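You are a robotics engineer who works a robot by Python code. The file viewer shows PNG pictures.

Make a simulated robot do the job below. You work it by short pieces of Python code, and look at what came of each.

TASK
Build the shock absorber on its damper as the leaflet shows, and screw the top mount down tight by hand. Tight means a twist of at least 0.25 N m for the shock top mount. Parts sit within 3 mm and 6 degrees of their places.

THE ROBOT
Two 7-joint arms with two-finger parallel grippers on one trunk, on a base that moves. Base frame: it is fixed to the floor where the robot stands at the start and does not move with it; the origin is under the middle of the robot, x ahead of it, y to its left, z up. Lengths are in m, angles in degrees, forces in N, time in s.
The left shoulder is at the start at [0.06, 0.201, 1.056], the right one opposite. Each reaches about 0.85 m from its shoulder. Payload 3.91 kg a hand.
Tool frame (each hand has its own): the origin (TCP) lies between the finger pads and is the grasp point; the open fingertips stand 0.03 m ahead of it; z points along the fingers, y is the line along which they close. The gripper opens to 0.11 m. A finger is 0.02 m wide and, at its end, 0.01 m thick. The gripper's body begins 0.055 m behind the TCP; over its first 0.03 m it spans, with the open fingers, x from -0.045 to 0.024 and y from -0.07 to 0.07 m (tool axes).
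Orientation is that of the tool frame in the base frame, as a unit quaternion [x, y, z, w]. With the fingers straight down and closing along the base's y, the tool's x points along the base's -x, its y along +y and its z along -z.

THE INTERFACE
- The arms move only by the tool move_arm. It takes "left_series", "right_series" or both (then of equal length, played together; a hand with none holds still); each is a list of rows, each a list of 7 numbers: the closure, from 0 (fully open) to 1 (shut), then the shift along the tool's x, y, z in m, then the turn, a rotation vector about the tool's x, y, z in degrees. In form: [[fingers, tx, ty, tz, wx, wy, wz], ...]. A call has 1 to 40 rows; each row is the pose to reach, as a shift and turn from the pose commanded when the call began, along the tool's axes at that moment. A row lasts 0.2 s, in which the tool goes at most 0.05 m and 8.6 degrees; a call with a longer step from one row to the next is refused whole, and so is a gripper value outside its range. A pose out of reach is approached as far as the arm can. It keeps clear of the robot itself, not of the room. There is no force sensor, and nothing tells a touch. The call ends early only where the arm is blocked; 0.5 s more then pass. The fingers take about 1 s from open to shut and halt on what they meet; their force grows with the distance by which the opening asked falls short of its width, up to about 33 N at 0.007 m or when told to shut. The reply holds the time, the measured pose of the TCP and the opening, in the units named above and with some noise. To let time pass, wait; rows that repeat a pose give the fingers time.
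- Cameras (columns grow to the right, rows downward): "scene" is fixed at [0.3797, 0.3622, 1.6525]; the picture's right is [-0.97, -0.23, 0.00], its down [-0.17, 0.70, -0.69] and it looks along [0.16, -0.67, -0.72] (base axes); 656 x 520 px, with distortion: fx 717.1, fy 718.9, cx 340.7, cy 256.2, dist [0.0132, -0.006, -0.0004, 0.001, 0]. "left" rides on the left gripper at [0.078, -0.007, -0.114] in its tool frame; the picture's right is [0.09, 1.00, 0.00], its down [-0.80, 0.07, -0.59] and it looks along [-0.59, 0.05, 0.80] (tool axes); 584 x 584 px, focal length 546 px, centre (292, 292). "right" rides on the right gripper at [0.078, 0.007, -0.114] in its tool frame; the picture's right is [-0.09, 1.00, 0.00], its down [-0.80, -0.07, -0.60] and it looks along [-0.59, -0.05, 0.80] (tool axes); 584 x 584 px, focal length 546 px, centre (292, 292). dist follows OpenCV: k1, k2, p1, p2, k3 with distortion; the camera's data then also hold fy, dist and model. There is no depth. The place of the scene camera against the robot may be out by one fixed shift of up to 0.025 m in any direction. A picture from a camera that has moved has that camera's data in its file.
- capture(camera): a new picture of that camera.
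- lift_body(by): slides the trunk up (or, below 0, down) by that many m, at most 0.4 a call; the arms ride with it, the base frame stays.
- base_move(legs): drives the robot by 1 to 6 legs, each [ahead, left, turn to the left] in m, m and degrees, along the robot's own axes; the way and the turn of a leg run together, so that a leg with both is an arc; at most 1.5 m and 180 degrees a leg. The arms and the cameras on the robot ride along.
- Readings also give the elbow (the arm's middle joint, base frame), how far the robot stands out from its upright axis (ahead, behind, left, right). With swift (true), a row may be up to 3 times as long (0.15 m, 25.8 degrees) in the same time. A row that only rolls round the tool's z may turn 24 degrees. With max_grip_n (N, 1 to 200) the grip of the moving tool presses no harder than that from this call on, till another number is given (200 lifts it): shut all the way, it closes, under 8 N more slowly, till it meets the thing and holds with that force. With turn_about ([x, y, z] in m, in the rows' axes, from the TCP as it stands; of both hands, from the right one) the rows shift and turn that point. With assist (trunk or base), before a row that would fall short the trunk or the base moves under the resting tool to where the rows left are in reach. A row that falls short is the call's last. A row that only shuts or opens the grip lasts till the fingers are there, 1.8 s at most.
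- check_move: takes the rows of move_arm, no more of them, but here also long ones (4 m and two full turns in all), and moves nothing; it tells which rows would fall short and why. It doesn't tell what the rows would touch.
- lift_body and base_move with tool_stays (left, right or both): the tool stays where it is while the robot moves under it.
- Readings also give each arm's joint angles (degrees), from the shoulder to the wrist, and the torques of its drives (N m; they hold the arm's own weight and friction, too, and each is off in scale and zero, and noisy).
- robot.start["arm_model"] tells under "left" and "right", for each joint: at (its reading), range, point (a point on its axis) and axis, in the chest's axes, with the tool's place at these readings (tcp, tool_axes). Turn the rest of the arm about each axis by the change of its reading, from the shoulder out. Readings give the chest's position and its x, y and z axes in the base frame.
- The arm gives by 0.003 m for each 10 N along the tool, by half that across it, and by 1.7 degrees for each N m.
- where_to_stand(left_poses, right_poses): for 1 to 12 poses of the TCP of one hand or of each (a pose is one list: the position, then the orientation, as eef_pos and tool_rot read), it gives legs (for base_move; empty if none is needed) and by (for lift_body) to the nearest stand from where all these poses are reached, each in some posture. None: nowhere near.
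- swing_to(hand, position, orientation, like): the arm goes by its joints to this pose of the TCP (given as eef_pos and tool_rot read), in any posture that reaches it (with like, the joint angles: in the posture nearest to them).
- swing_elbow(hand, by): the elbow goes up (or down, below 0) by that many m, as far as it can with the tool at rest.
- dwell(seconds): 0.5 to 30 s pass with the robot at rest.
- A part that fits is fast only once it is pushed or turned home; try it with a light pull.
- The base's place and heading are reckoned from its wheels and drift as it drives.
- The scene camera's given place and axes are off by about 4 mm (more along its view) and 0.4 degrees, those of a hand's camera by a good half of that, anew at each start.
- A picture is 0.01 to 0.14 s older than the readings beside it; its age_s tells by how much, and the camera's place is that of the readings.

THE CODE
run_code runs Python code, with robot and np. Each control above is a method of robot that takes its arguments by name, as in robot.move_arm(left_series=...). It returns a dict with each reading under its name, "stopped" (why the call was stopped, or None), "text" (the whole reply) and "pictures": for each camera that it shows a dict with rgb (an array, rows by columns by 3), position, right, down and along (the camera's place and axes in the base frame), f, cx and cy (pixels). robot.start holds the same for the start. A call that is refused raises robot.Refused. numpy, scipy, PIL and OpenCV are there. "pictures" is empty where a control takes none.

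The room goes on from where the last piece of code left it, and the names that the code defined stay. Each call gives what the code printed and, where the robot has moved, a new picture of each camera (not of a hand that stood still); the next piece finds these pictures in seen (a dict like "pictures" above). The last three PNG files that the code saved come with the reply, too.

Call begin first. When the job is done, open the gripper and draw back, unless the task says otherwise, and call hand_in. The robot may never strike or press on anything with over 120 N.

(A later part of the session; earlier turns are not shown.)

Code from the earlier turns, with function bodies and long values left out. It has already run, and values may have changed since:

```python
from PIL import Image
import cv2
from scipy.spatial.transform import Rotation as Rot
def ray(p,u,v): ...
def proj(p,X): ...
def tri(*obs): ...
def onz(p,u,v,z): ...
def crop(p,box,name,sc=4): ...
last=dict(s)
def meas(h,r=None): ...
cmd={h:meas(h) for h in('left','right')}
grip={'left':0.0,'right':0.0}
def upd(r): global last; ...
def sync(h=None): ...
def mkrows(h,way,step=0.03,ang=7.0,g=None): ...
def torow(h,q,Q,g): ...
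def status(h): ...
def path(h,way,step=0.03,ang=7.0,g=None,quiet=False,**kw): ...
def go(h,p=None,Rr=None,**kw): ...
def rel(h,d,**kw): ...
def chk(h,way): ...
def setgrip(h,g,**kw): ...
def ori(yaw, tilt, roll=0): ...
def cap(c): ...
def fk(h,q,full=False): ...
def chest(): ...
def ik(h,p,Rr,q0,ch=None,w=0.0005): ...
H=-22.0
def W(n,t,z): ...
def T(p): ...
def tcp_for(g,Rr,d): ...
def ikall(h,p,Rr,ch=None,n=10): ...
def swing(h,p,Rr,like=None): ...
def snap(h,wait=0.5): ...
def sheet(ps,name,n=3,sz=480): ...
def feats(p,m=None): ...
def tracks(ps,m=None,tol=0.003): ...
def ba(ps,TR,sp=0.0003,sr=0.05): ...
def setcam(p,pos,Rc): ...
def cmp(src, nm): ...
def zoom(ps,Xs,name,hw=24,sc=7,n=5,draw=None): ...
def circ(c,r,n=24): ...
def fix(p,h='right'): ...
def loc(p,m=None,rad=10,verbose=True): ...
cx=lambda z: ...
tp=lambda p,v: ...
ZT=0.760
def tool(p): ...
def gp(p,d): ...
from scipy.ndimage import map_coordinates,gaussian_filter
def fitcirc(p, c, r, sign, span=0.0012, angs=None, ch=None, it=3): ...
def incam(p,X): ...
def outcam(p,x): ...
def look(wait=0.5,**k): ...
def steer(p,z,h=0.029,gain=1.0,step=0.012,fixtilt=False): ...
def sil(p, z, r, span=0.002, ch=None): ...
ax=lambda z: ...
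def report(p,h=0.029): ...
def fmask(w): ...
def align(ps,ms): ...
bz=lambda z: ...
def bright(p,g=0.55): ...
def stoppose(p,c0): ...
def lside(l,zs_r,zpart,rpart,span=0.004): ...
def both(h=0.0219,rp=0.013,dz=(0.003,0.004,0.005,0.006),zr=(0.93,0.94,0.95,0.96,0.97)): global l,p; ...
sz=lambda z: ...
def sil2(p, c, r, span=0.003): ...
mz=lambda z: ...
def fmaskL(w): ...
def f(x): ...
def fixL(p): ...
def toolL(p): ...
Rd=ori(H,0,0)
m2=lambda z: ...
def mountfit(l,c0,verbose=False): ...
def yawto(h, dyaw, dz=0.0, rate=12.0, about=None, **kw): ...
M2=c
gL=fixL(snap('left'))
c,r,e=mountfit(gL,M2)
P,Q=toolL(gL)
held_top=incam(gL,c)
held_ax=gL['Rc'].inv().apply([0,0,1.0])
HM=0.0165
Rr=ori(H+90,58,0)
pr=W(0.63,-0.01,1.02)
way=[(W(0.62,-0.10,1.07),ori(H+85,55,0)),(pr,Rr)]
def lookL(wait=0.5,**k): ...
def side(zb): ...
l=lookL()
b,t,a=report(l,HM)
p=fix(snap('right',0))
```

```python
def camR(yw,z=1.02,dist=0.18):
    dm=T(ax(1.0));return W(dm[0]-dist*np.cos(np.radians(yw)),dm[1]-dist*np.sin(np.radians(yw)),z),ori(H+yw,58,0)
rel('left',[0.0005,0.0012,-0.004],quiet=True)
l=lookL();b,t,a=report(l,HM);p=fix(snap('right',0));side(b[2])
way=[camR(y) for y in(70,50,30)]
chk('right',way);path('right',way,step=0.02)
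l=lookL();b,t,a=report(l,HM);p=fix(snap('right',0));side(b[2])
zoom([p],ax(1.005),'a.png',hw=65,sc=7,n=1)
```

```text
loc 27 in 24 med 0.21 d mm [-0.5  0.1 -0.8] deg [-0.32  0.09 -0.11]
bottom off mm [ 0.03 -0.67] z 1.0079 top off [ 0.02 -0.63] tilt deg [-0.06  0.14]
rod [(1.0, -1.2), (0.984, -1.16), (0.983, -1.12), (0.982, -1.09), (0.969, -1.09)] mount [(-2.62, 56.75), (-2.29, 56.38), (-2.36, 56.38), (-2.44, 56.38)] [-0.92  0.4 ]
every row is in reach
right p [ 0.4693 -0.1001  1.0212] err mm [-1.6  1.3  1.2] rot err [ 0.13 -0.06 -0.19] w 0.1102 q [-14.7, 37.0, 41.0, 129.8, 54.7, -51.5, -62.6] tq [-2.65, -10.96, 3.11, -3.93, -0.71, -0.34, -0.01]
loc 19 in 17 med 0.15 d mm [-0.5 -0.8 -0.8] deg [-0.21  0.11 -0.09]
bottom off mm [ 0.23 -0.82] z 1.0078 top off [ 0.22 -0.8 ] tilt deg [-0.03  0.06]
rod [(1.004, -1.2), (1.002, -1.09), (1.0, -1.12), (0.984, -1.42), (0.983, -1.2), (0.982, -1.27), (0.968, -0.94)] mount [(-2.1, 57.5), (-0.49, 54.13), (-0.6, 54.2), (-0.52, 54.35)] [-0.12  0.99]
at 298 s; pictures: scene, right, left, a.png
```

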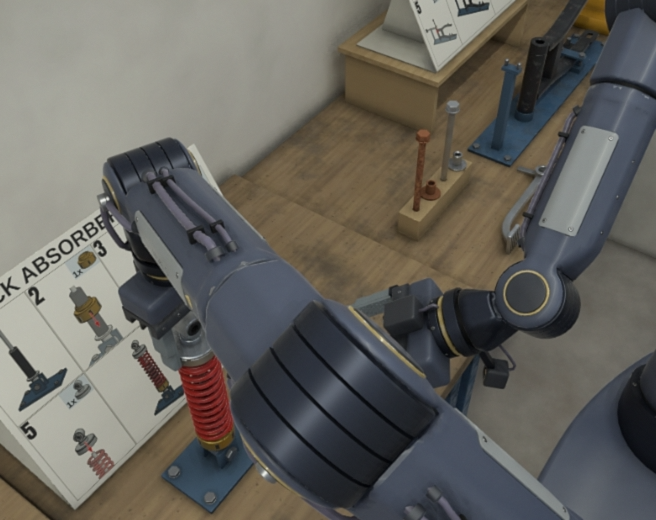

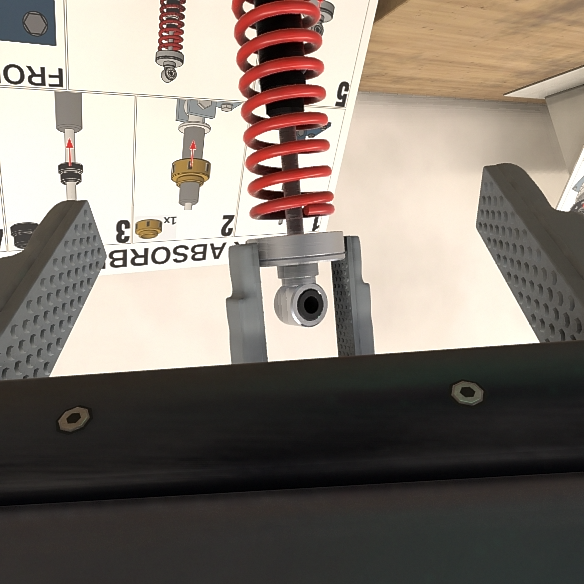

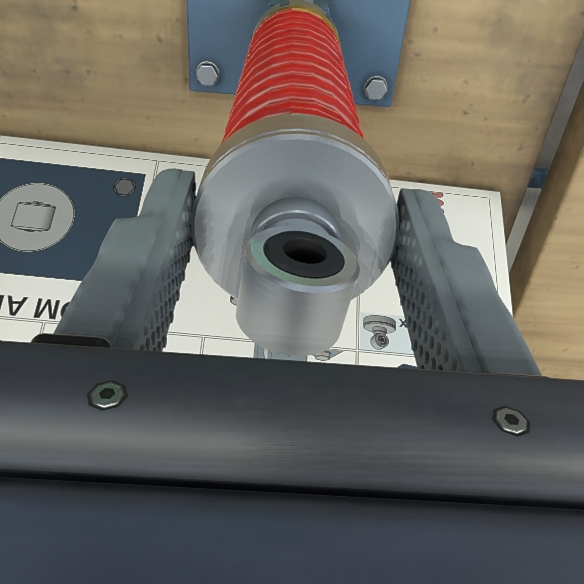

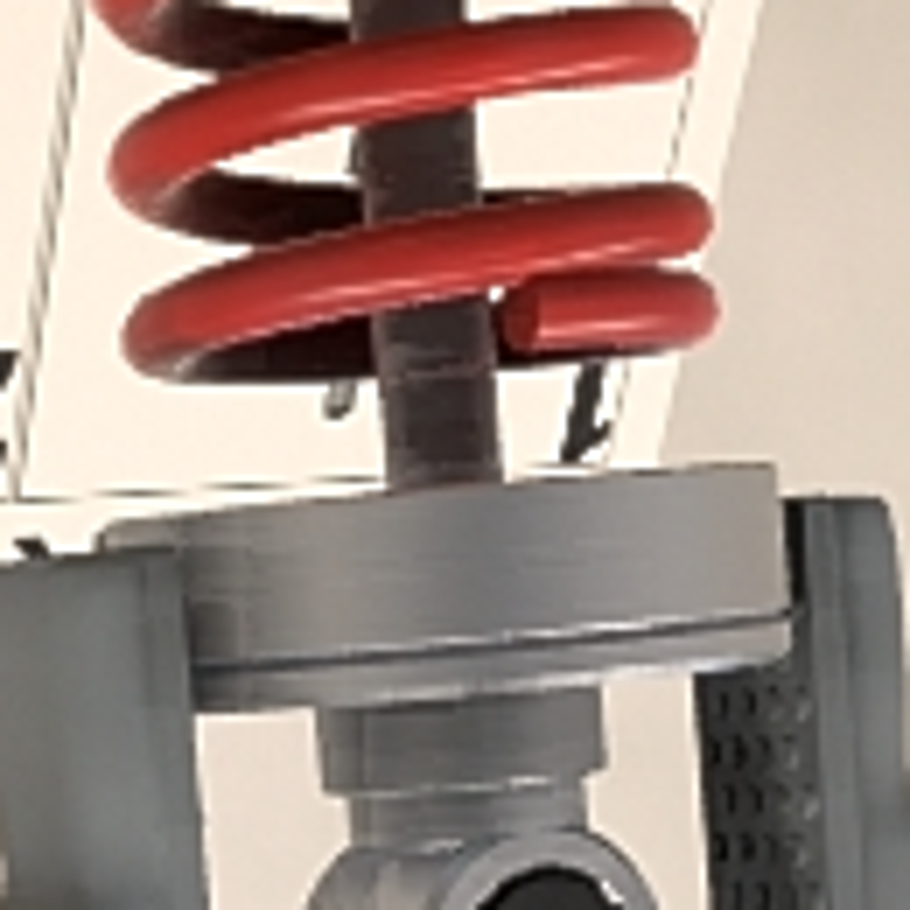

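```python
LB=np.array([0.0011,0.0005])
def servoL(z,n=3,aim=(0,-0.0003)):
    global l
    for i in range(n):
        t=outcam(l,held_top);a=l['Rc'].apply(held_ax);b=t-a*HM
        e=(b-ax(b[2]))[:2]+LB-np.array(aim);dz=z-b[2]
        if np.abs(e).max()<0.00035 and abs(dz)<0.0008: break
        rel('left',[-0.6*e[0],-0.6*e[1],dz],step=0.002,quiet=True);l=lookL(verbose=False);report(l,HM)
way=[camR(y) for y in(50,65)];path('right',way,step=0.02,quiet=True)
l=lookL();report(l,HM)
servoL(1.000,4)
p=fix(snap('right',0));side(1.0)
zoom([p],ax(1.005),'a.png',hw=65,sc=7,n=1)
```

```text
loc 25 in 23 med 0.17 d mm [-0.4  0.2 -0.8] deg [-0.34  0.11 -0.1 ]
bottom off mm [ 0.11 -0.63] z 1.008 top off [ 0.1  -0.58] tilt deg [-0.05  0.16]
bottom off mm [ 0.33 -0.65] z 1.0002 top off [ 0.32 -0.62] tilt deg [-0.01  0.1 ]
bottom off mm [-1.51 -0.47] z 1.0001 top off [-1.55 -0.42] tilt deg [-0.15  0.17]
bottom off mm [-1.43 -0.26] z 1.0003 top off [-1.47 -0.2 ] tilt deg [-0.13  0.2 ]
bottom off mm [-1.25 -2.02] z 0.9997 top off [-1.28 -2.02] tilt deg [-0.11 -0.01]
rod [(1.002, -2.78), (1.0, -2.62), (0.984, -3.0), (0.982, -2.89), (0.969, -2.47), (0.968, -2.74)] mount [(-2.4, 57.2), (-0.19, 61.48), (-1.88, 57.8), (-2.25, 57.05)] [-0.67  0.74]
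at 305 s; pictures: scene, right, left, a.png
```

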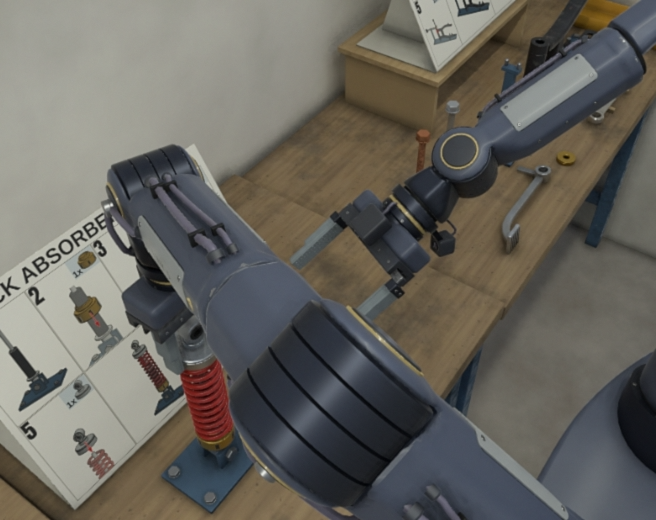

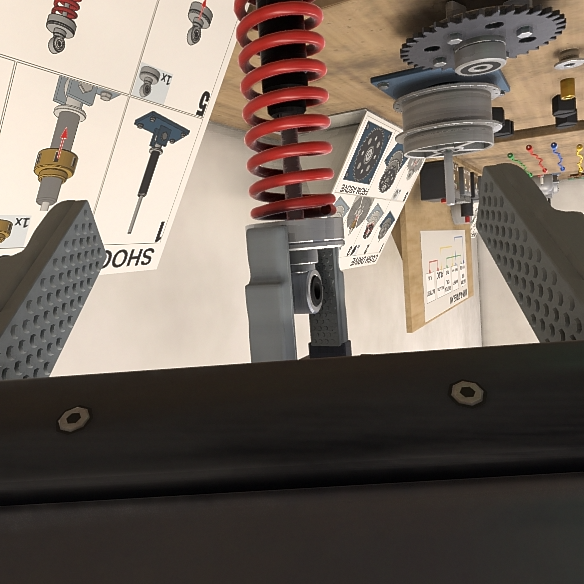

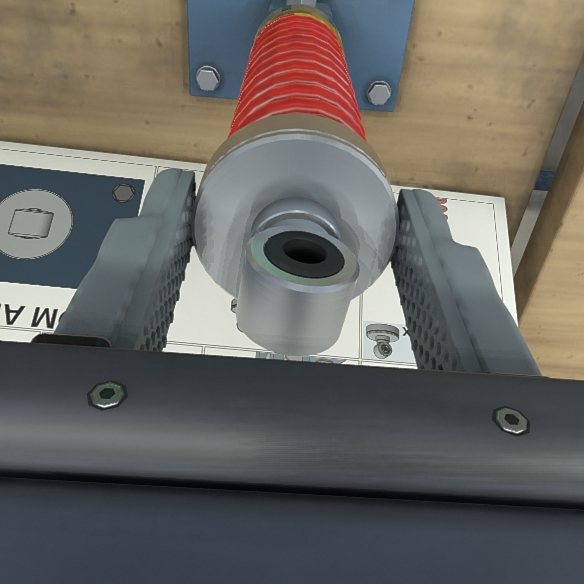

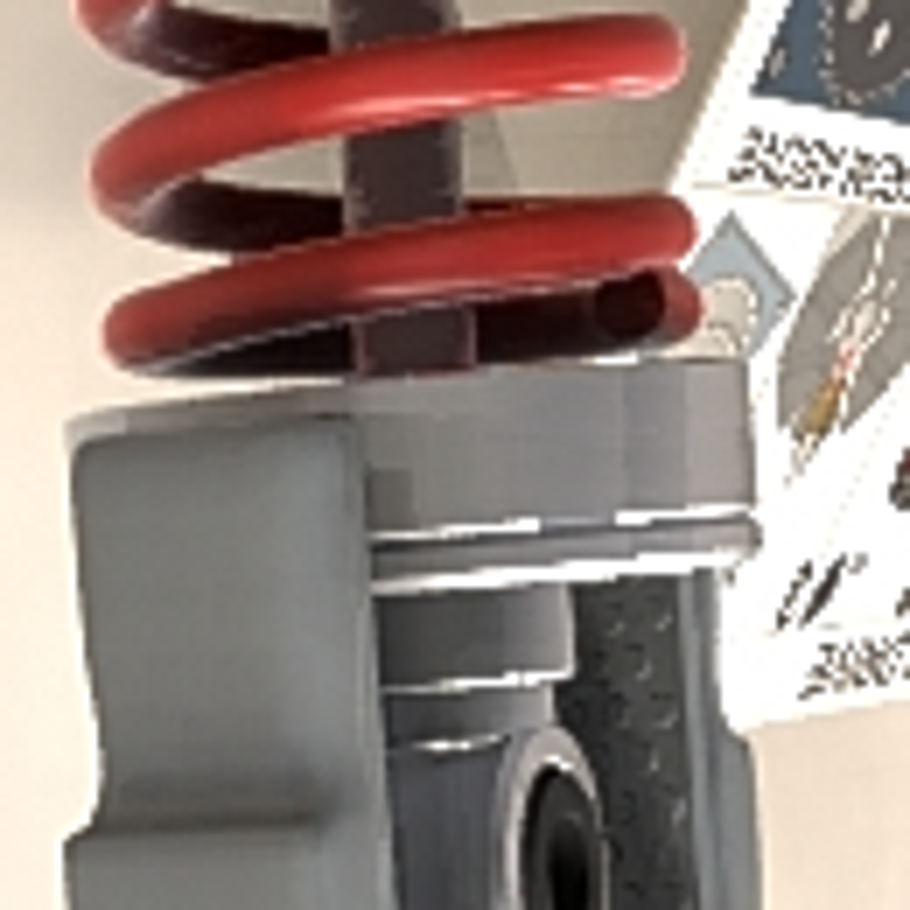

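```python
way=[camR(y) for y in(90,)];path('right',way,step=0.02,quiet=True)
rel('left',[0.0001,0.0007,0],quiet=True);l=lookL(verbose=False);report(l,HM)
ps=[]
for dz in(0.003,0.002,0.002,0.002):
    rel('left',[0,0,-dz],step=0.001)
    l=lookL(verbose=False);b,t,a=report(l,HM);print('   cmd z',round(cmd['left'][0][2],4),'diff',round((b[2]-cmd['left'][0][2])*1000,1))
    p=fix(snap('right',0));ps.append(p)
zoom(ps,ax(1.0),'a.png',hw=60,sc=5,n=2)
```

```text
bottom off mm [-1.01 -1.9 ] z 0.9995 top off [-1.05 -1.91] tilt deg [-0.13 -0.03]
left p [ 0.6493 -0.0778  1.0303] err mm [-0.5  1.8  2. ] rot err [-0.22  0.04  0.1 ] w 0.0555 q [-0.3, 38.2, 17.0, 73.6, -30.7, 76.7, 23.4] tq [-7.52, -14.27, 3.1, -7.26, 0.22, -0.02, 0.01]
bottom off mm [-1.19 -0.1 ] z 0.9966 top off [-1.23 -0.06] tilt deg [-0.14  0.14]
   cmd z 1.0283 diff -31.7
left p [ 0.6481 -0.0783  1.0269] err mm [-1.7  1.3  0.6] rot err [-0.22  0.04  0.1 ] w 0.0555 q [-0.2, 38.2, 16.9, 73.9, -30.7, 76.3, 23.4] tq [-7.02, -13.92, 2.88, -6.84, 0.22, 0.02, 0.07]
bottom off mm [-1.33 -0.15] z 0.9946 top off [-1.37 -0.12] tilt deg [-0.14  0.11]
   cmd z 1.0263 diff -31.7
left p [ 0.6503 -0.078   1.0247] err mm [0.5 1.6 0.4] rot err [-0.11  0.02  0.1 ] w 0.0555 q [-0.3, 38.5, 16.8, 73.9, -30.9, 76.2, 23.5] tq [-7.63, -14.39, 4.08, -7.77, 0.59, -0.46, -0.08]
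bottom off mm [-0.92 -0.17] z 0.9923 top off [-0.94 -0.2 ] tilt deg [-0.07 -0.08]
   cmd z 1.0243 diff -32.1
left p [ 0.6503 -0.078   1.0247] err mm [0.5 1.6 2.4] rot err [-0.11  0.02  0.1 ] w 0.0556 q [0.8, 38.8, 18.6, 73.9, -32.0, 76.5, 24.2] tq [-7.34, -11.6, 3.11, -6.39, 0.54, -0.7, -0.01]
bottom off mm [-1.23 -0.59] z 0.9922 top off [-1.28 -0.63] tilt deg [-0.16 -0.14]
   cmd z 1.0223 diff -30.2
at 312 s; pictures: scene, right, left, a.png
```

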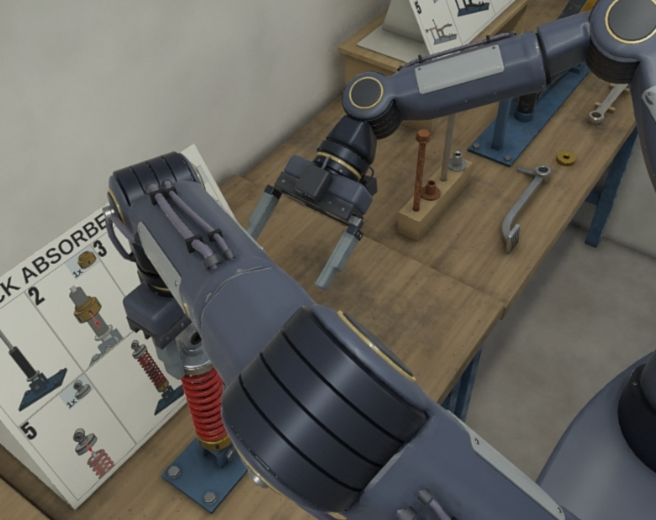

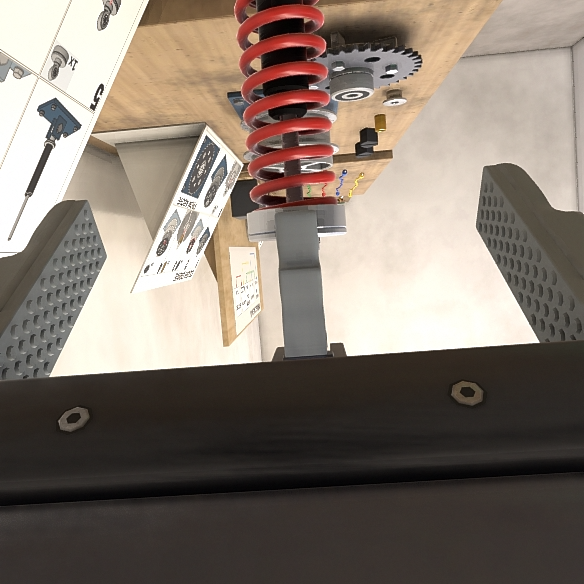

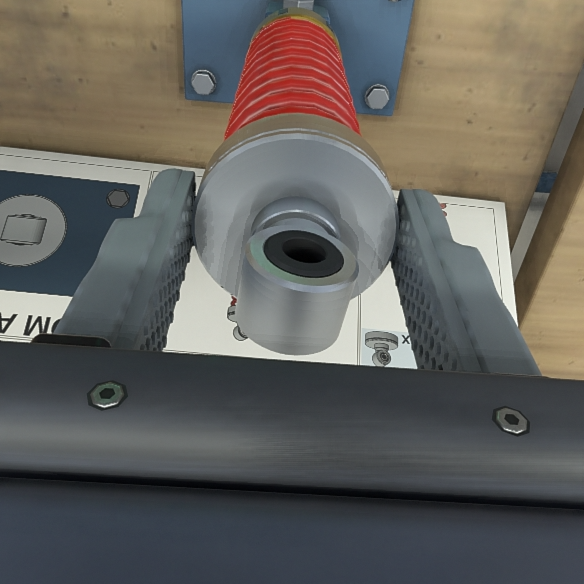

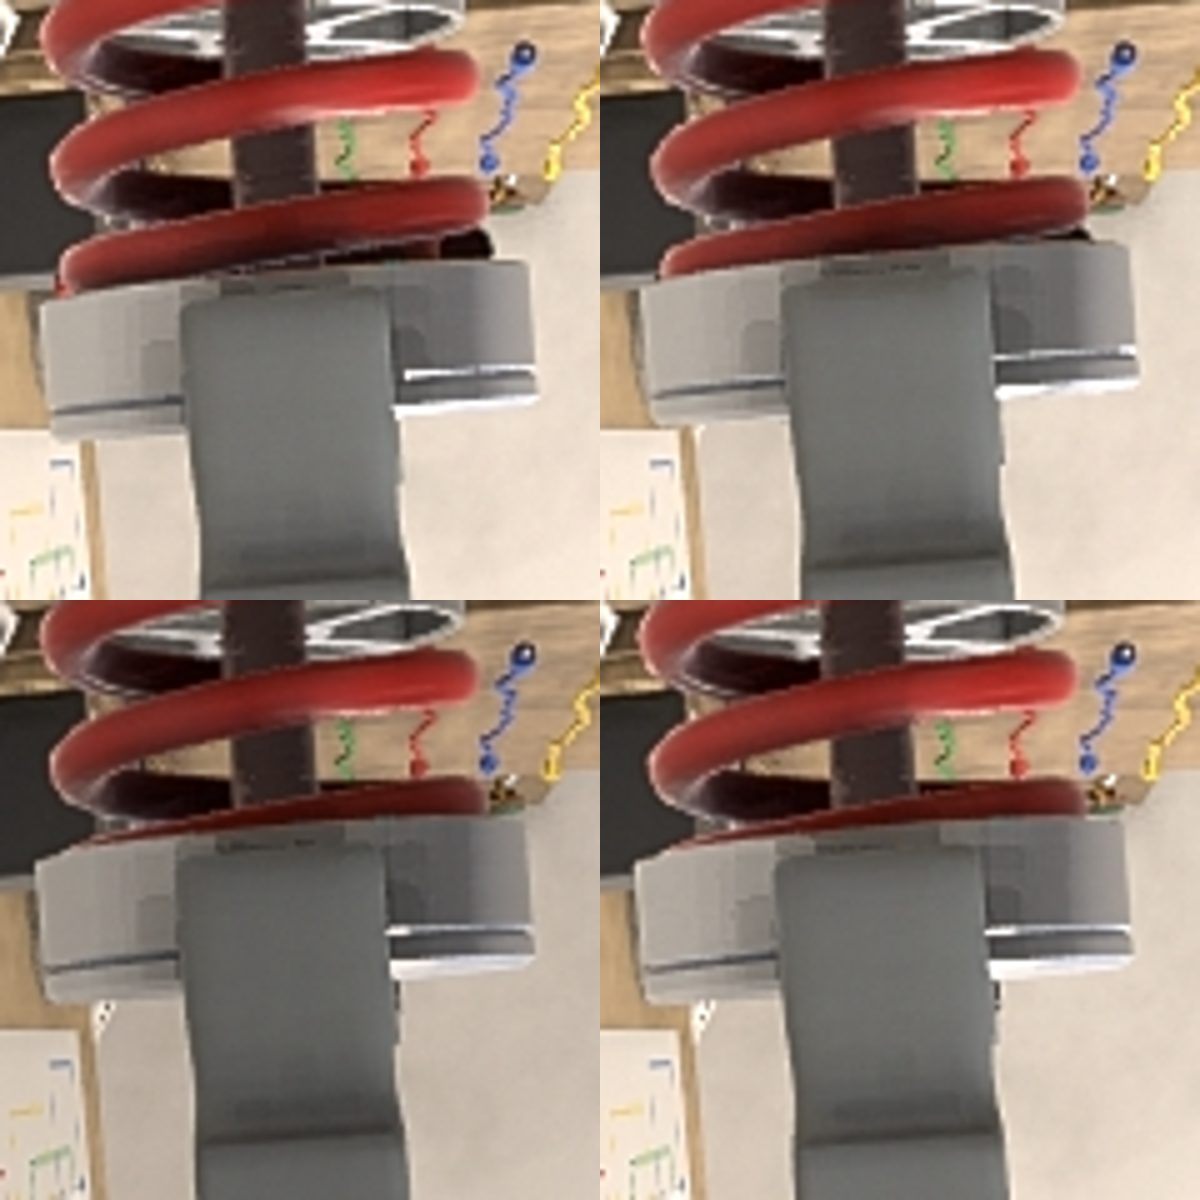

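```python
ref=ps[-1];tot=0.0;yaw=0.0
def rimz(p):
    # height of the cup's lower edge from the side camera, along its near arc
    g=gaussian_filter(p['rgb'].astype(float),(0.5,0.5,0));v=np.degrees(np.arctan2(*(p['position']-ax(1.0))[[1,0]]));out=[]
    zs=np.linspace(0.978,0.997,191)
    for an in np.radians(v+np.arange(-70,71,5)):
        X=ax(0.99)+0.028*np.array([np.cos(an),np.sin(an),0]);uv=proj(p,np.c_[np.tile(X[:2],(len(zs),1)),zs])
        c=np.array([map_coordinates(g[...,k],[uv[:,1],uv[:,0]],order=1) for k in range(3)]);red=(c[0]-c[1])/(c[0]+20)
        gr=-np.gradient(gaussian_filter(red,2))
        if gr.max()>0.012: out.append(zs[gr.argmax()])
    return (round(float(np.percentile(out,70))*1000,2),len(out)) if out else (None,0)
print([rimz(x) for x in ps])
ps2=[]
for dy in(-60,-60,-60):
    ok=yawto('left',dy,dz=-0.0002,rate=8);yaw+=dy;tot-=dy
    p=fix(snap('right'));ps2.append(p);l=fixL(snap('left',0))
    print('turned',tot,'rim',rimz(p),'tcp z',toolL(l)[0][2],'cmd z',cmd['left'][0][2],'tq7',last['left_joint torques'][6])
    if not ok or abs(last['left_joint torques'][6])>0.5: break
zoom([ref]+ps2,ax(1.0),'a.png',hw=60,sc=5,n=2)
```

```text
[(992.2, 26), (995.82, 27), (993.2, 24), (993.2, 25)]
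left p [ 0.6507 -0.0776  1.0245] err mm [0.9 2.  2.4] rot err [0.08 0.09 0.19] w 0.0556 q [6.5, 40.4, 28.4, 73.8, -38.0, 78.9, -32.2] tq [-7.86, -12.68, 4.9, -6.65, 0.41, -0.67, -0.04]
turned 60.0 rim (993.1, 24) tcp z 1.027133182651303 cmd z 1.0221307747684831 tq7 -0.03
left p [ 0.6509 -0.0775  1.0244] err mm [1.1 2.1 2.5] rot err [ 0.04 -0.11  0.17] w 0.0556 q [12.2, 43.1, 39.4, 73.7, -45.0, 82.2, -88.3] tq [-7.81, -12.09, 4.92, -5.57, 0.43, -0.63, -0.06]
turned 120.0 rim (992.9, 24) tcp z 1.0254913734237108 cmd z 1.0219307747684832 tq7 -0.05
left p [ 0.6509 -0.078   1.0242] err mm [1.1 1.6 2.5] rot err [-0.25 -0.07  0.32] w 0.0556 q [16.9, 45.9, 49.0, 74.0, -51.3, 85.6, -144.9] tq [-7.48, -13.59, 5.41, -4.31, 0.65, 0.28, -0.07]
turned 180.0 rim (992.7, 24) tcp z 1.0257117622911696 cmd z 1.0217307747684832 tq7 -0.01
at 320 s; pictures: scene, left, a.png
```

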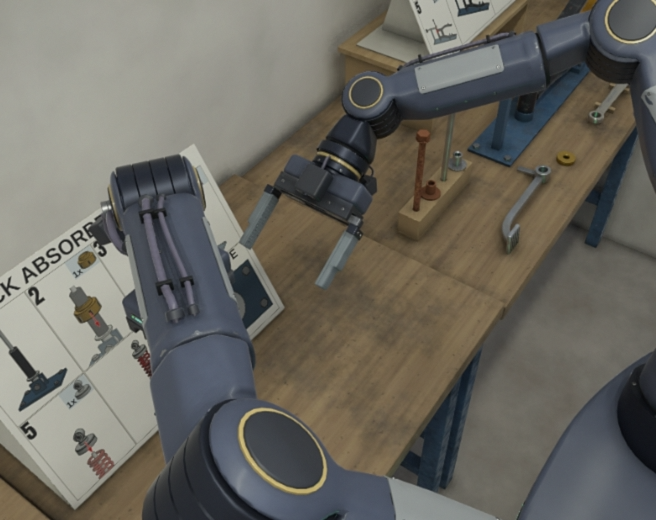

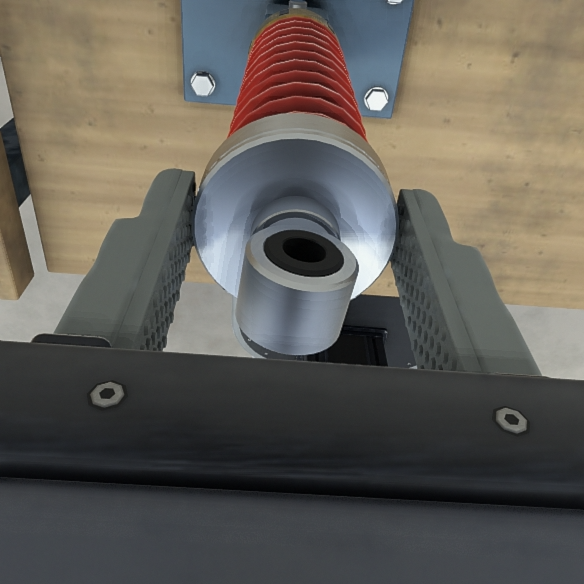

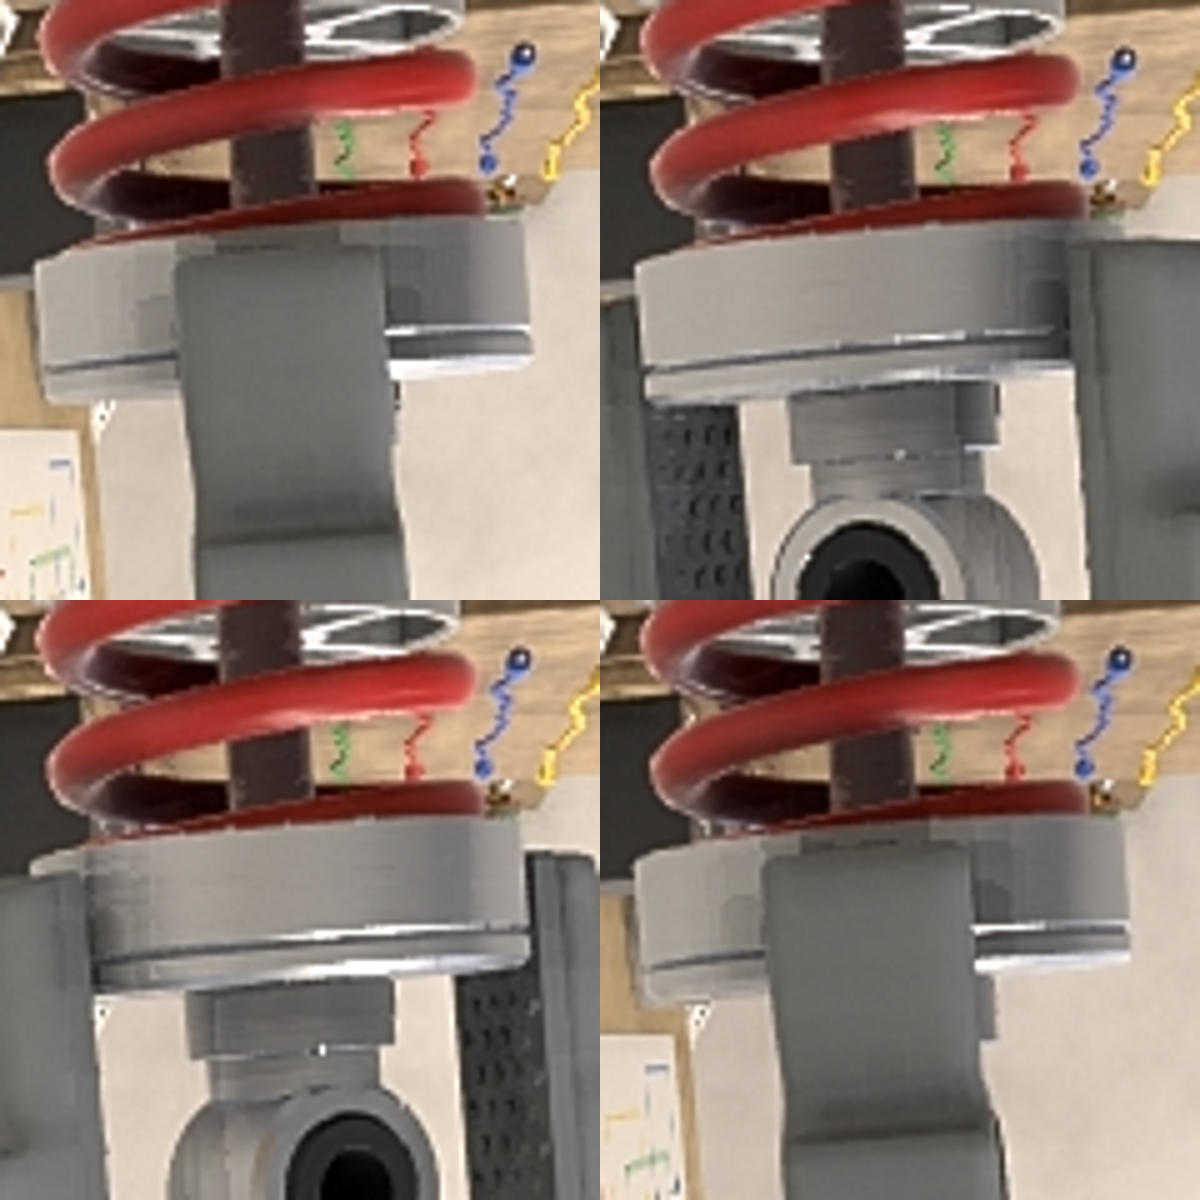

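```python
def shift(p,ref=ref):
    # picture shift of the fixed spring against the reference picture, in px
    a=cv2.cvtColor(ref['rgb'],cv2.COLOR_RGB2GRAY).astype(np.float32);b=cv2.cvtColor(p['rgb'],cv2.COLOR_RGB2GRAY).astype(np.float32)
    Wm=np.eye(2,3,dtype=np.float32);x0,x1,y0,y1=238,335,60,190
    Wm[0,2]=x0;Wm[1,2]=y0
    cc,Wm=cv2.findTransformECC(a[y0:y1,x0:x1],b,Wm,cv2.MOTION_TRANSLATION,(3,60,1e-5),None,3)
    return Wm[0,2]-x0,Wm[1,2]-y0
def rim(p):
    dx,dy=shift(p);q=dict(ref);q['rgb']=p['rgb'];q['cx']=ref['cx']+dx;q['cy']=ref['cy']+dy
    return rimz(q)[0],round(float(dy),2)
print([rim(x) for x in [ref]+ps2])
rel('left',[0,0,0.0045],step=0.001);p=fix(snap('right'));print('pulled',rim(p))
rel('left',[0,0,-0.0025],step=0.001);p=fix(snap('right'));print('neutral',rim(p))
```

```text
[(993.2, -0.0), (993.1, -0.26), (992.8, -0.4), (992.61, -0.32)]
left p [ 0.651  -0.078   1.0243] err mm [ 1.2  1.6 -1.9] rot err [-0.13 -0.09  0.32] w 0.0556 q [16.8, 46.0, 48.9, 73.8, -51.3, 85.8, -145.0] tq [-10.07, -17.51, 7.38, -7.85, 0.3, -0.36, -0.1]
pulled (992.6, -0.47)
left p [ 0.6509 -0.078   1.0242] err mm [1.1 1.6 0.5] rot err [-0.25 -0.07  0.32] w 0.0556 q [17.6, 46.5, 50.7, 74.1, -52.5, 86.3, -144.4] tq [-8.94, -16.18, 6.5, -5.05, 0.67, 0.09, 0.04]
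neutral (992.61, -0.07)
at 323 s; pictures: scene
```

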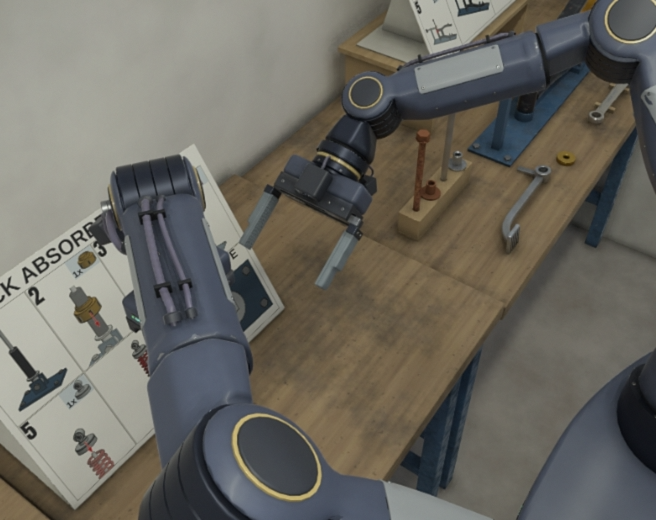

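```python
def centre(verbose=True):
    global l
    l=fixL(snap('left'));P,Q=toolL(l)
    c,r,e=mountfit(l,P+Q.apply([0,0,0.017]))
    if verbose: print('   mount-tcp',np.round((c-P)*1000,2),'r',round(r,4),'res',round(e,2),'tilt',np.round(np.degrees(Q.apply([0,0,-1.0])[:2]),2))
    return (c-P),e
setgrip('left',0.33)
centre()
yawto('left',160,rate=16);yaw+=160;centre()
P,Q=cmd['left'];chk('left',[(P,Rot.from_euler('z',a,degrees=True)*Q) for a in(80,160)])
yawto('left',160,rate=16);yaw+=160;centre()
p=fix(snap('right',0));print(rim(p),yaw)
```

```text
left p [ 0.6487 -0.0779  1.0247] err mm [-1.1  1.7  1. ] rot err [-0.25 -0.07  0.32] w 0.0736 q [17.6, 46.4, 50.7, 74.1, -52.4, 86.3, -144.4] tq [-7.28, -14.71, 5.01, -5.4, 0.29, 0.05, 0.04]
   mount-tcp [  1.93  -0.11 -17.  ] r 0.0275 res 0.07 tilt [-0.29  0.09]
left p [ 0.6497 -0.0775  1.025 ] err mm [-0.1  2.1  1.3] rot err [0.19 0.17 0.16] w 0.0736 q [2.5, 39.3, 21.8, 73.4, -33.8, 77.8, 5.3] tq [-6.66, -14.06, 3.48, -6.52, 0.2, -0.06, -0.01]
   mount-tcp [ -0.83   0.92 -17.  ] r 0.0275 res 0.06 tilt [ 0.21 -0.29]
every row is in reach
left p [ 0.6492 -0.0777  1.0247] err mm [-0.6  1.9  1. ] rot err [-0.02 -0.26 -0.01] w 0.0736 q [-16.6, 37.8, -10.2, 74.0, -14.6, 71.8, 153.4] tq [-7.21, -12.81, 0.83, -7.12, 0.12, -0.14, 0.05]
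   mount-tcp [  1.19   0.   -17.  ] r 0.0276 res 0.05 tilt [-0.18 -0.07]
(992.6, -0.32) 140.0
at 330 s; pictures: scene, left
```

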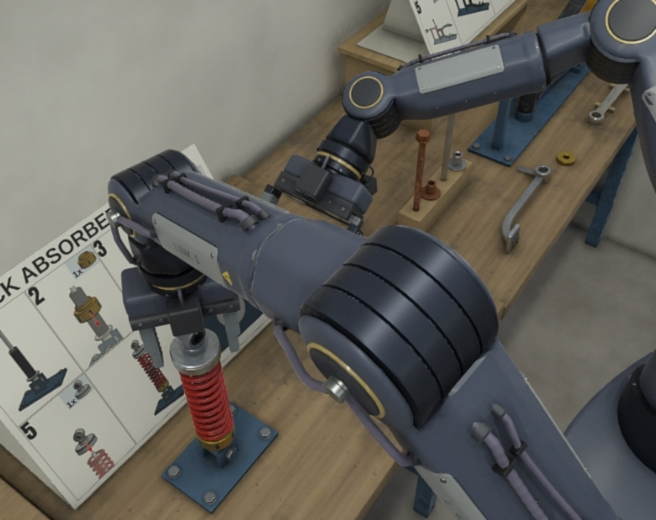

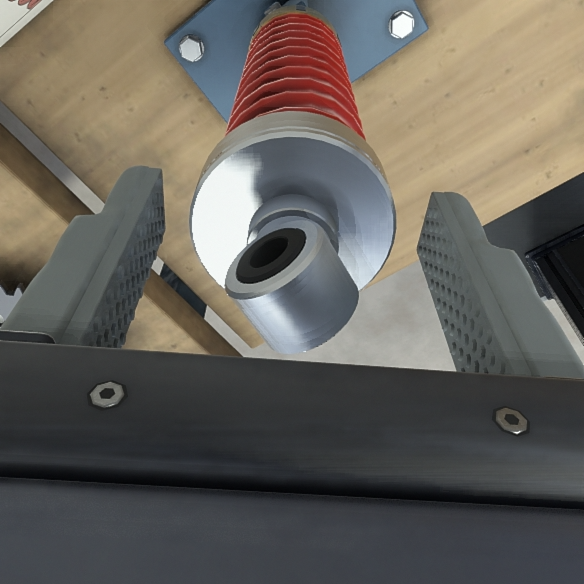

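```python
rel('left',[0.0006,0.0002,0],quiet=True)
PITCH=0.00125
def bush(l):
    g=l['rgb'].astype(float).mean(2)[195:350,215:375];m=(g<42).astype(np.uint8)
    n,lab,st,ce=cv2.connectedComponentsWithStats(m)
    if n<2: return None
    k=1+st[1:,4].argmax();return (round(ce[k][0]+215,1),round(ce[k][1]+195,1),int(st[k,4]))
def stroke(total=320,seg=80,force=15,lim=0.3):
    global yaw,tot,l,p
    grip['left']=1.0;upd(robot.move_arm(left_series=[[1.0,0,0,0,0,0,0]],max_grip_n=force))
    l=fixL(snap('left'));print('grip',last['left_gripper_width'],'bush',bush(l))
    done=0
    while done<total-1e-6:
        d=min(seg,total-done);ok=yawto('left',-d,dz=-PITCH*d/360,rate=10,quiet=True);tq0=last['left_joint torques'][6];yaw-=d;tot+=d;done+=d
        l=fixL(snap('left'));p=fix(snap('right',0));tq=last['left_joint torques'][6]
        er=np.degrees((meas('left')[1]*cmd['left'][1].inv()).as_rotvec())[2]
        print('turned',tot,'rim',rim(p),'tq7',tq0,tq,'yaw lag',round(er,2),'bush',bush(l),'z err',round((meas('left')[0][2]-cmd['left'][0][2])*1000,1),'j7',last['left_joint angles'][6])
        if not ok or abs(tq)>lim: return False
    return True
def windback():
    global yaw
    grip['left']=0.33;upd(robot.move_arm(left_series=[[0.33,0,0,0,0,0,0]]))
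    yawto('left',140-yaw,rate=18,quiet=True);yaw=140.0;return centre()
stroke()
```

```text
grip 0.0554 bush (np.float64(275.2), np.float64(254.0), 2229)
turned 260.0 rim (992.3, -0.24) tq7 -0.05 0.11 yaw lag -0.19 bush (np.float64(271.7), np.float64(254.8), 2210) z err 1.4 j7 79.6
turned 340.0 rim (992.1, -0.43) tq7 -0.04 0.15 yaw lag 0.06 bush (np.float64(271.7), np.float64(254.7), 2211) z err 1.5 j7 5.5
turned 420.0 rim (991.84, -0.37) tq7 -0.06 -0.02 yaw lag 0.15 bush (np.float64(277.1), np.float64(252.0), 1807) z err 1.5 j7 -69.3
turned 500.0 rim (991.6, -0.37) tq7 -0.06 0.02 yaw lag -0.01 bush (np.float64(273.2), np.float64(254.8), 2428) z err 1.3 j7 -145.2
at 343 s; pictures: scene, left
```

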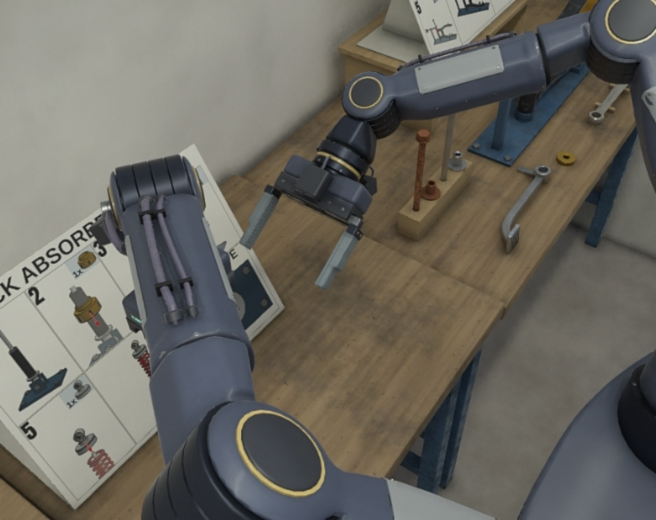

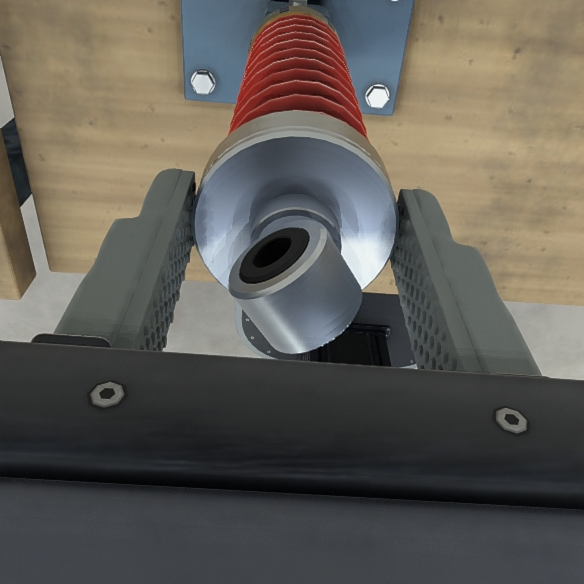

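```python
for k in range(2):
    windback()
    if not stroke(): print('torque rose');break
zoom([ref,p],ax(1.0),'a.png',hw=60,sc=5,n=2)
```

```text
mount-tcp [  0.18  -0.05 -17.  ] r 0.0276 res 0.05 tilt [0.03 0.03]
grip 0.0554 bush (np.float64(253.3), np.float64(276.4), 493)
turned 580.0 rim (991.24, -0.26) tq7 -0.05 0.14 yaw lag -0.08 bush (np.float64(253.0), np.float64(272.4), 791) z err 0.7 j7 79.3
turned 660.0 rim (990.57, -0.38) tq7 -0.05 -0.06 yaw lag -0.09 bush (np.float64(252.9), np.float64(272.3), 799) z err 0.6 j7 4.9
turned 740.0 rim (990.47, -0.34) tq7 -0.05 -0.02 yaw lag -0.1 bush (np.float64(247.7), np.float64(300.8), 60) z err 0.9 j7 -69.7
turned 820.0 rim (989.8, -0.38) tq7 -0.05 0.05 yaw lag -0.26 bush (np.float64(354.4), np.float64(330.1), 1545) z err 1.0 j7 -145.1
   mount-tcp [  0.49   0.18 -17.  ] r 0.0276 res 0.05 tilt [-0.11  0.09]
grip 0.0555 bush (np.float64(336.5), np.float64(273.1), 793)
turned 900.0 rim (989.37, -0.41) tq7 -0.05 -0.04 yaw lag 0.17 bush (np.float64(336.7), np.float64(273.6), 809) z err 1.4 j7 79.6
turned 980.0 rim (985.67, -0.4) tq7 -0.04 0.01 yaw lag -0.35 bush (np.float64(339.9), np.float64(272.0), 214) z err 1.3 j7 4.8
turned 1060.0 rim (985.5, -0.35) tq7 0.14 0.08 yaw lag 0.15 bush (np.float64(337.1), np.float64(275.9), 682) z err 1.4 j7 -69.0
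turned 1140.0 rim (986.86, -0.23) tq7 0.01 0.14 yaw lag -0.15 bush (np.float64(344.2), np.float64(315.3), 2243) z err 1.4 j7 -144.7
at 378 s; pictures: scene, a.png
```

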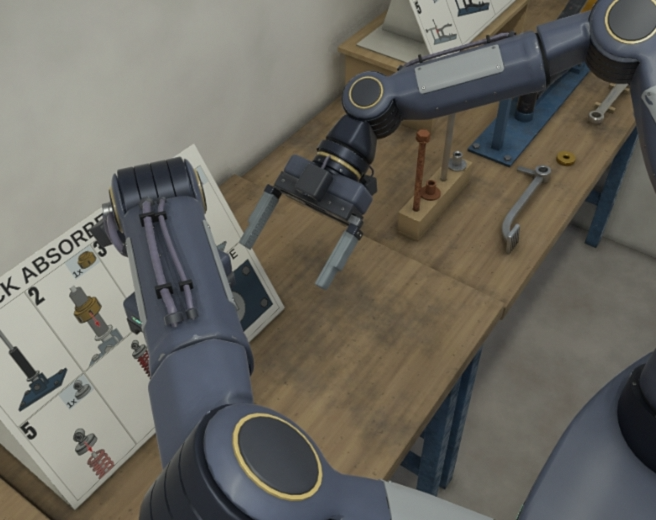

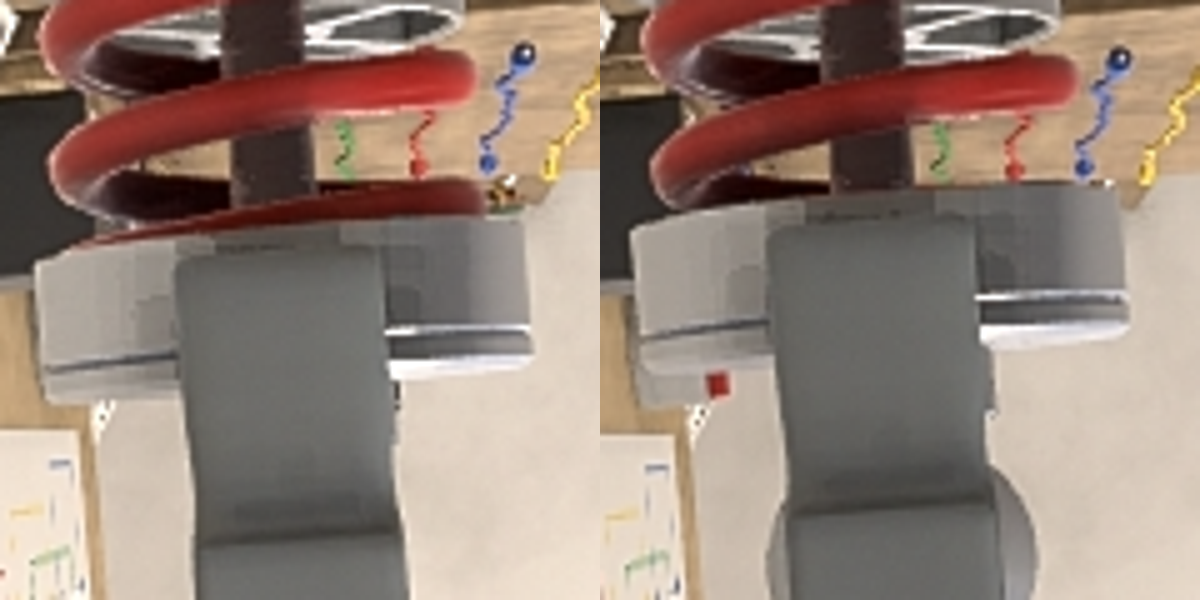

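```python
hist=[]
def stroke(total=320,seg=40,force=15,lim=0.3):
    global yaw,tot,l,p
    grip['left']=1.0;upd(robot.move_arm(left_series=[[1.0,0,0,0,0,0,0]],max_grip_n=force))
    l=fixL(snap('left'));hist.append(l);done=0
    while done<total-1e-6:
        d=min(seg,total-done);ok=yawto('left',-d,dz=-PITCH*d/360,rate=8,quiet=True);tq0=last['left_joint torques'][6];yaw-=d;tot+=d;done+=d
        l=fixL(snap('left'));tq=last['left_joint torques'][6];hist.append(l)
        er=np.degrees((meas('left')[1]*cmd['left'][1].inv()).as_rotvec())[2]
        print('turned',tot,'tq7',tq0,tq,'yaw lag',round(er,2),'z err',round((meas('left')[0][2]-cmd['left'][0][2])*1000,1),'j7',last['left_joint angles'][6])
        if not ok or max(abs(tq),abs(tq0))>lim: return False
    return True
def eyes(ls,name,n=5):
    im=Image.new('RGB',(300*min(n,len(ls)),340*((len(ls)+n-1)//n)))
    for i,x in enumerate(ls): im.paste(Image.fromarray(x['rgb']).crop((183,105,408,360)).resize((300,340)),(300*(i%n),340*(i//n)))
    im.save(name)
windback();res=stroke();print(res)
eyes(hist,'b.png');p=fix(snap('right',0));zoom([ref,p],ax(1.0),'a.png',hw=60,sc=5,n=2)
```

```text
mount-tcp [  2.02  -0.17 -17.  ] r 0.0275 res 0.05 tilt [-0.15 -0.14]
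turned 1180.0 tq7 -0.03 0.01 yaw lag 0.39 z err 1.7 j7 117.4
turned 1220.0 tq7 -0.07 0.04 yaw lag 0.17 z err 1.8 j7 80.1
turned 1260.0 tq7 0.12 0.16 yaw lag -0.06 z err 1.7 j7 42.9
turned 1300.0 tq7 -0.05 0.0 yaw lag 0.06 z err 1.8 j7 5.5
turned 1340.0 tq7 0.0 -0.07 yaw lag 0.28 z err 1.5 j7 -31.4
turned 1380.0 tq7 -0.02 0.09 yaw lag -0.1 z err 1.4 j7 -69.5
turned 1420.0 tq7 -0.06 -0.03 yaw lag 0.06 z err 1.5 j7 -106.7
turned 1460.0 tq7 -0.04 -0.03 yaw lag 0.1 z err 1.5 j7 -144.5
True
at 400 s; pictures: scene, b.png, a.png
```

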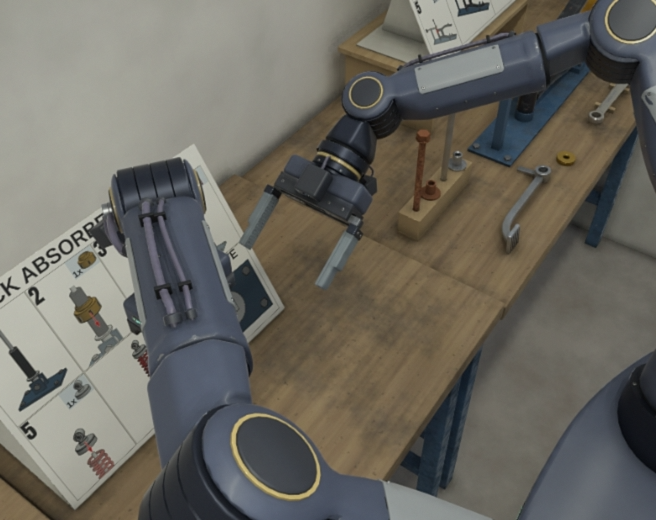

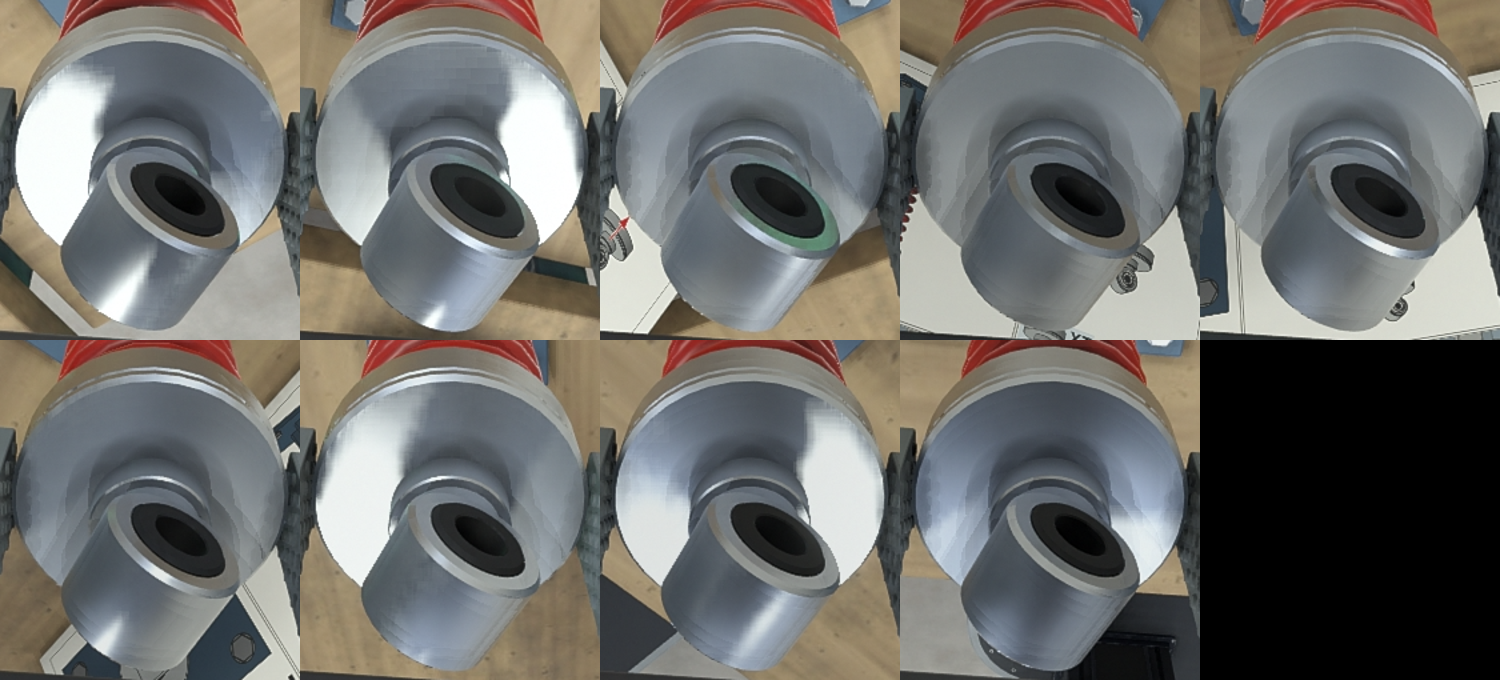

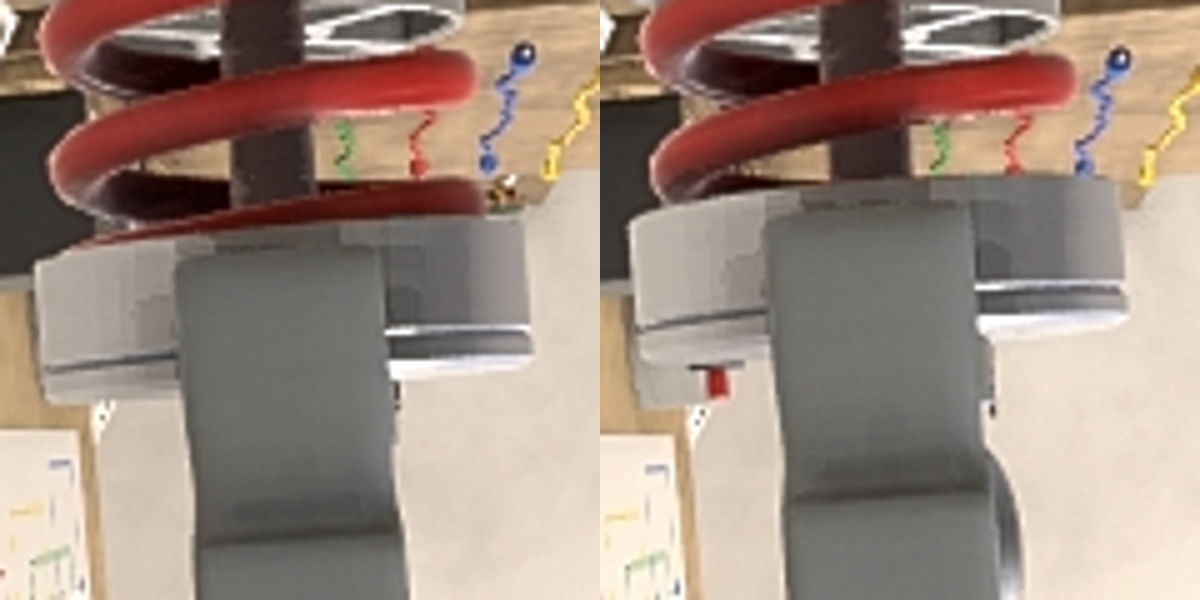

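```python
hist=[];windback();res=stroke();print(res)
eyes(hist,'b.png');p=fix(snap('right',0));zoom([ref,p],ax(1.0),'a.png',hw=60,sc=5,n=2)
```

```text
mount-tcp [  1.77  -0.97 -17.  ] r 0.0274 res 0.05 tilt [-0.02  0.23]
turned 1500.0 tq7 -0.07 0.01 yaw lag 0.39 z err 0.9 j7 117.1
turned 1540.0 tq7 -0.04 0.1 yaw lag -0.08 z err 0.9 j7 79.5
turned 1580.0 tq7 -0.04 0.09 yaw lag 0.17 z err 0.8 j7 43.1
turned 1620.0 tq7 0.0 0.14 yaw lag -0.31 z err 0.9 j7 5.1
turned 1660.0 tq7 -0.04 0.08 yaw lag 0.03 z err 1.0 j7 -31.7
turned 1700.0 tq7 -0.06 -0.02 yaw lag 0.15 z err 1.0 j7 -68.9
turned 1740.0 tq7 -0.05 0.12 yaw lag 0.06 z err 1.1 j7 -106.8
turned 1780.0 tq7 -0.04 -0.02 yaw lag -0.37 z err 1.0 j7 -145.1
True
at 423 s; pictures: scene, b.png, a.png
```

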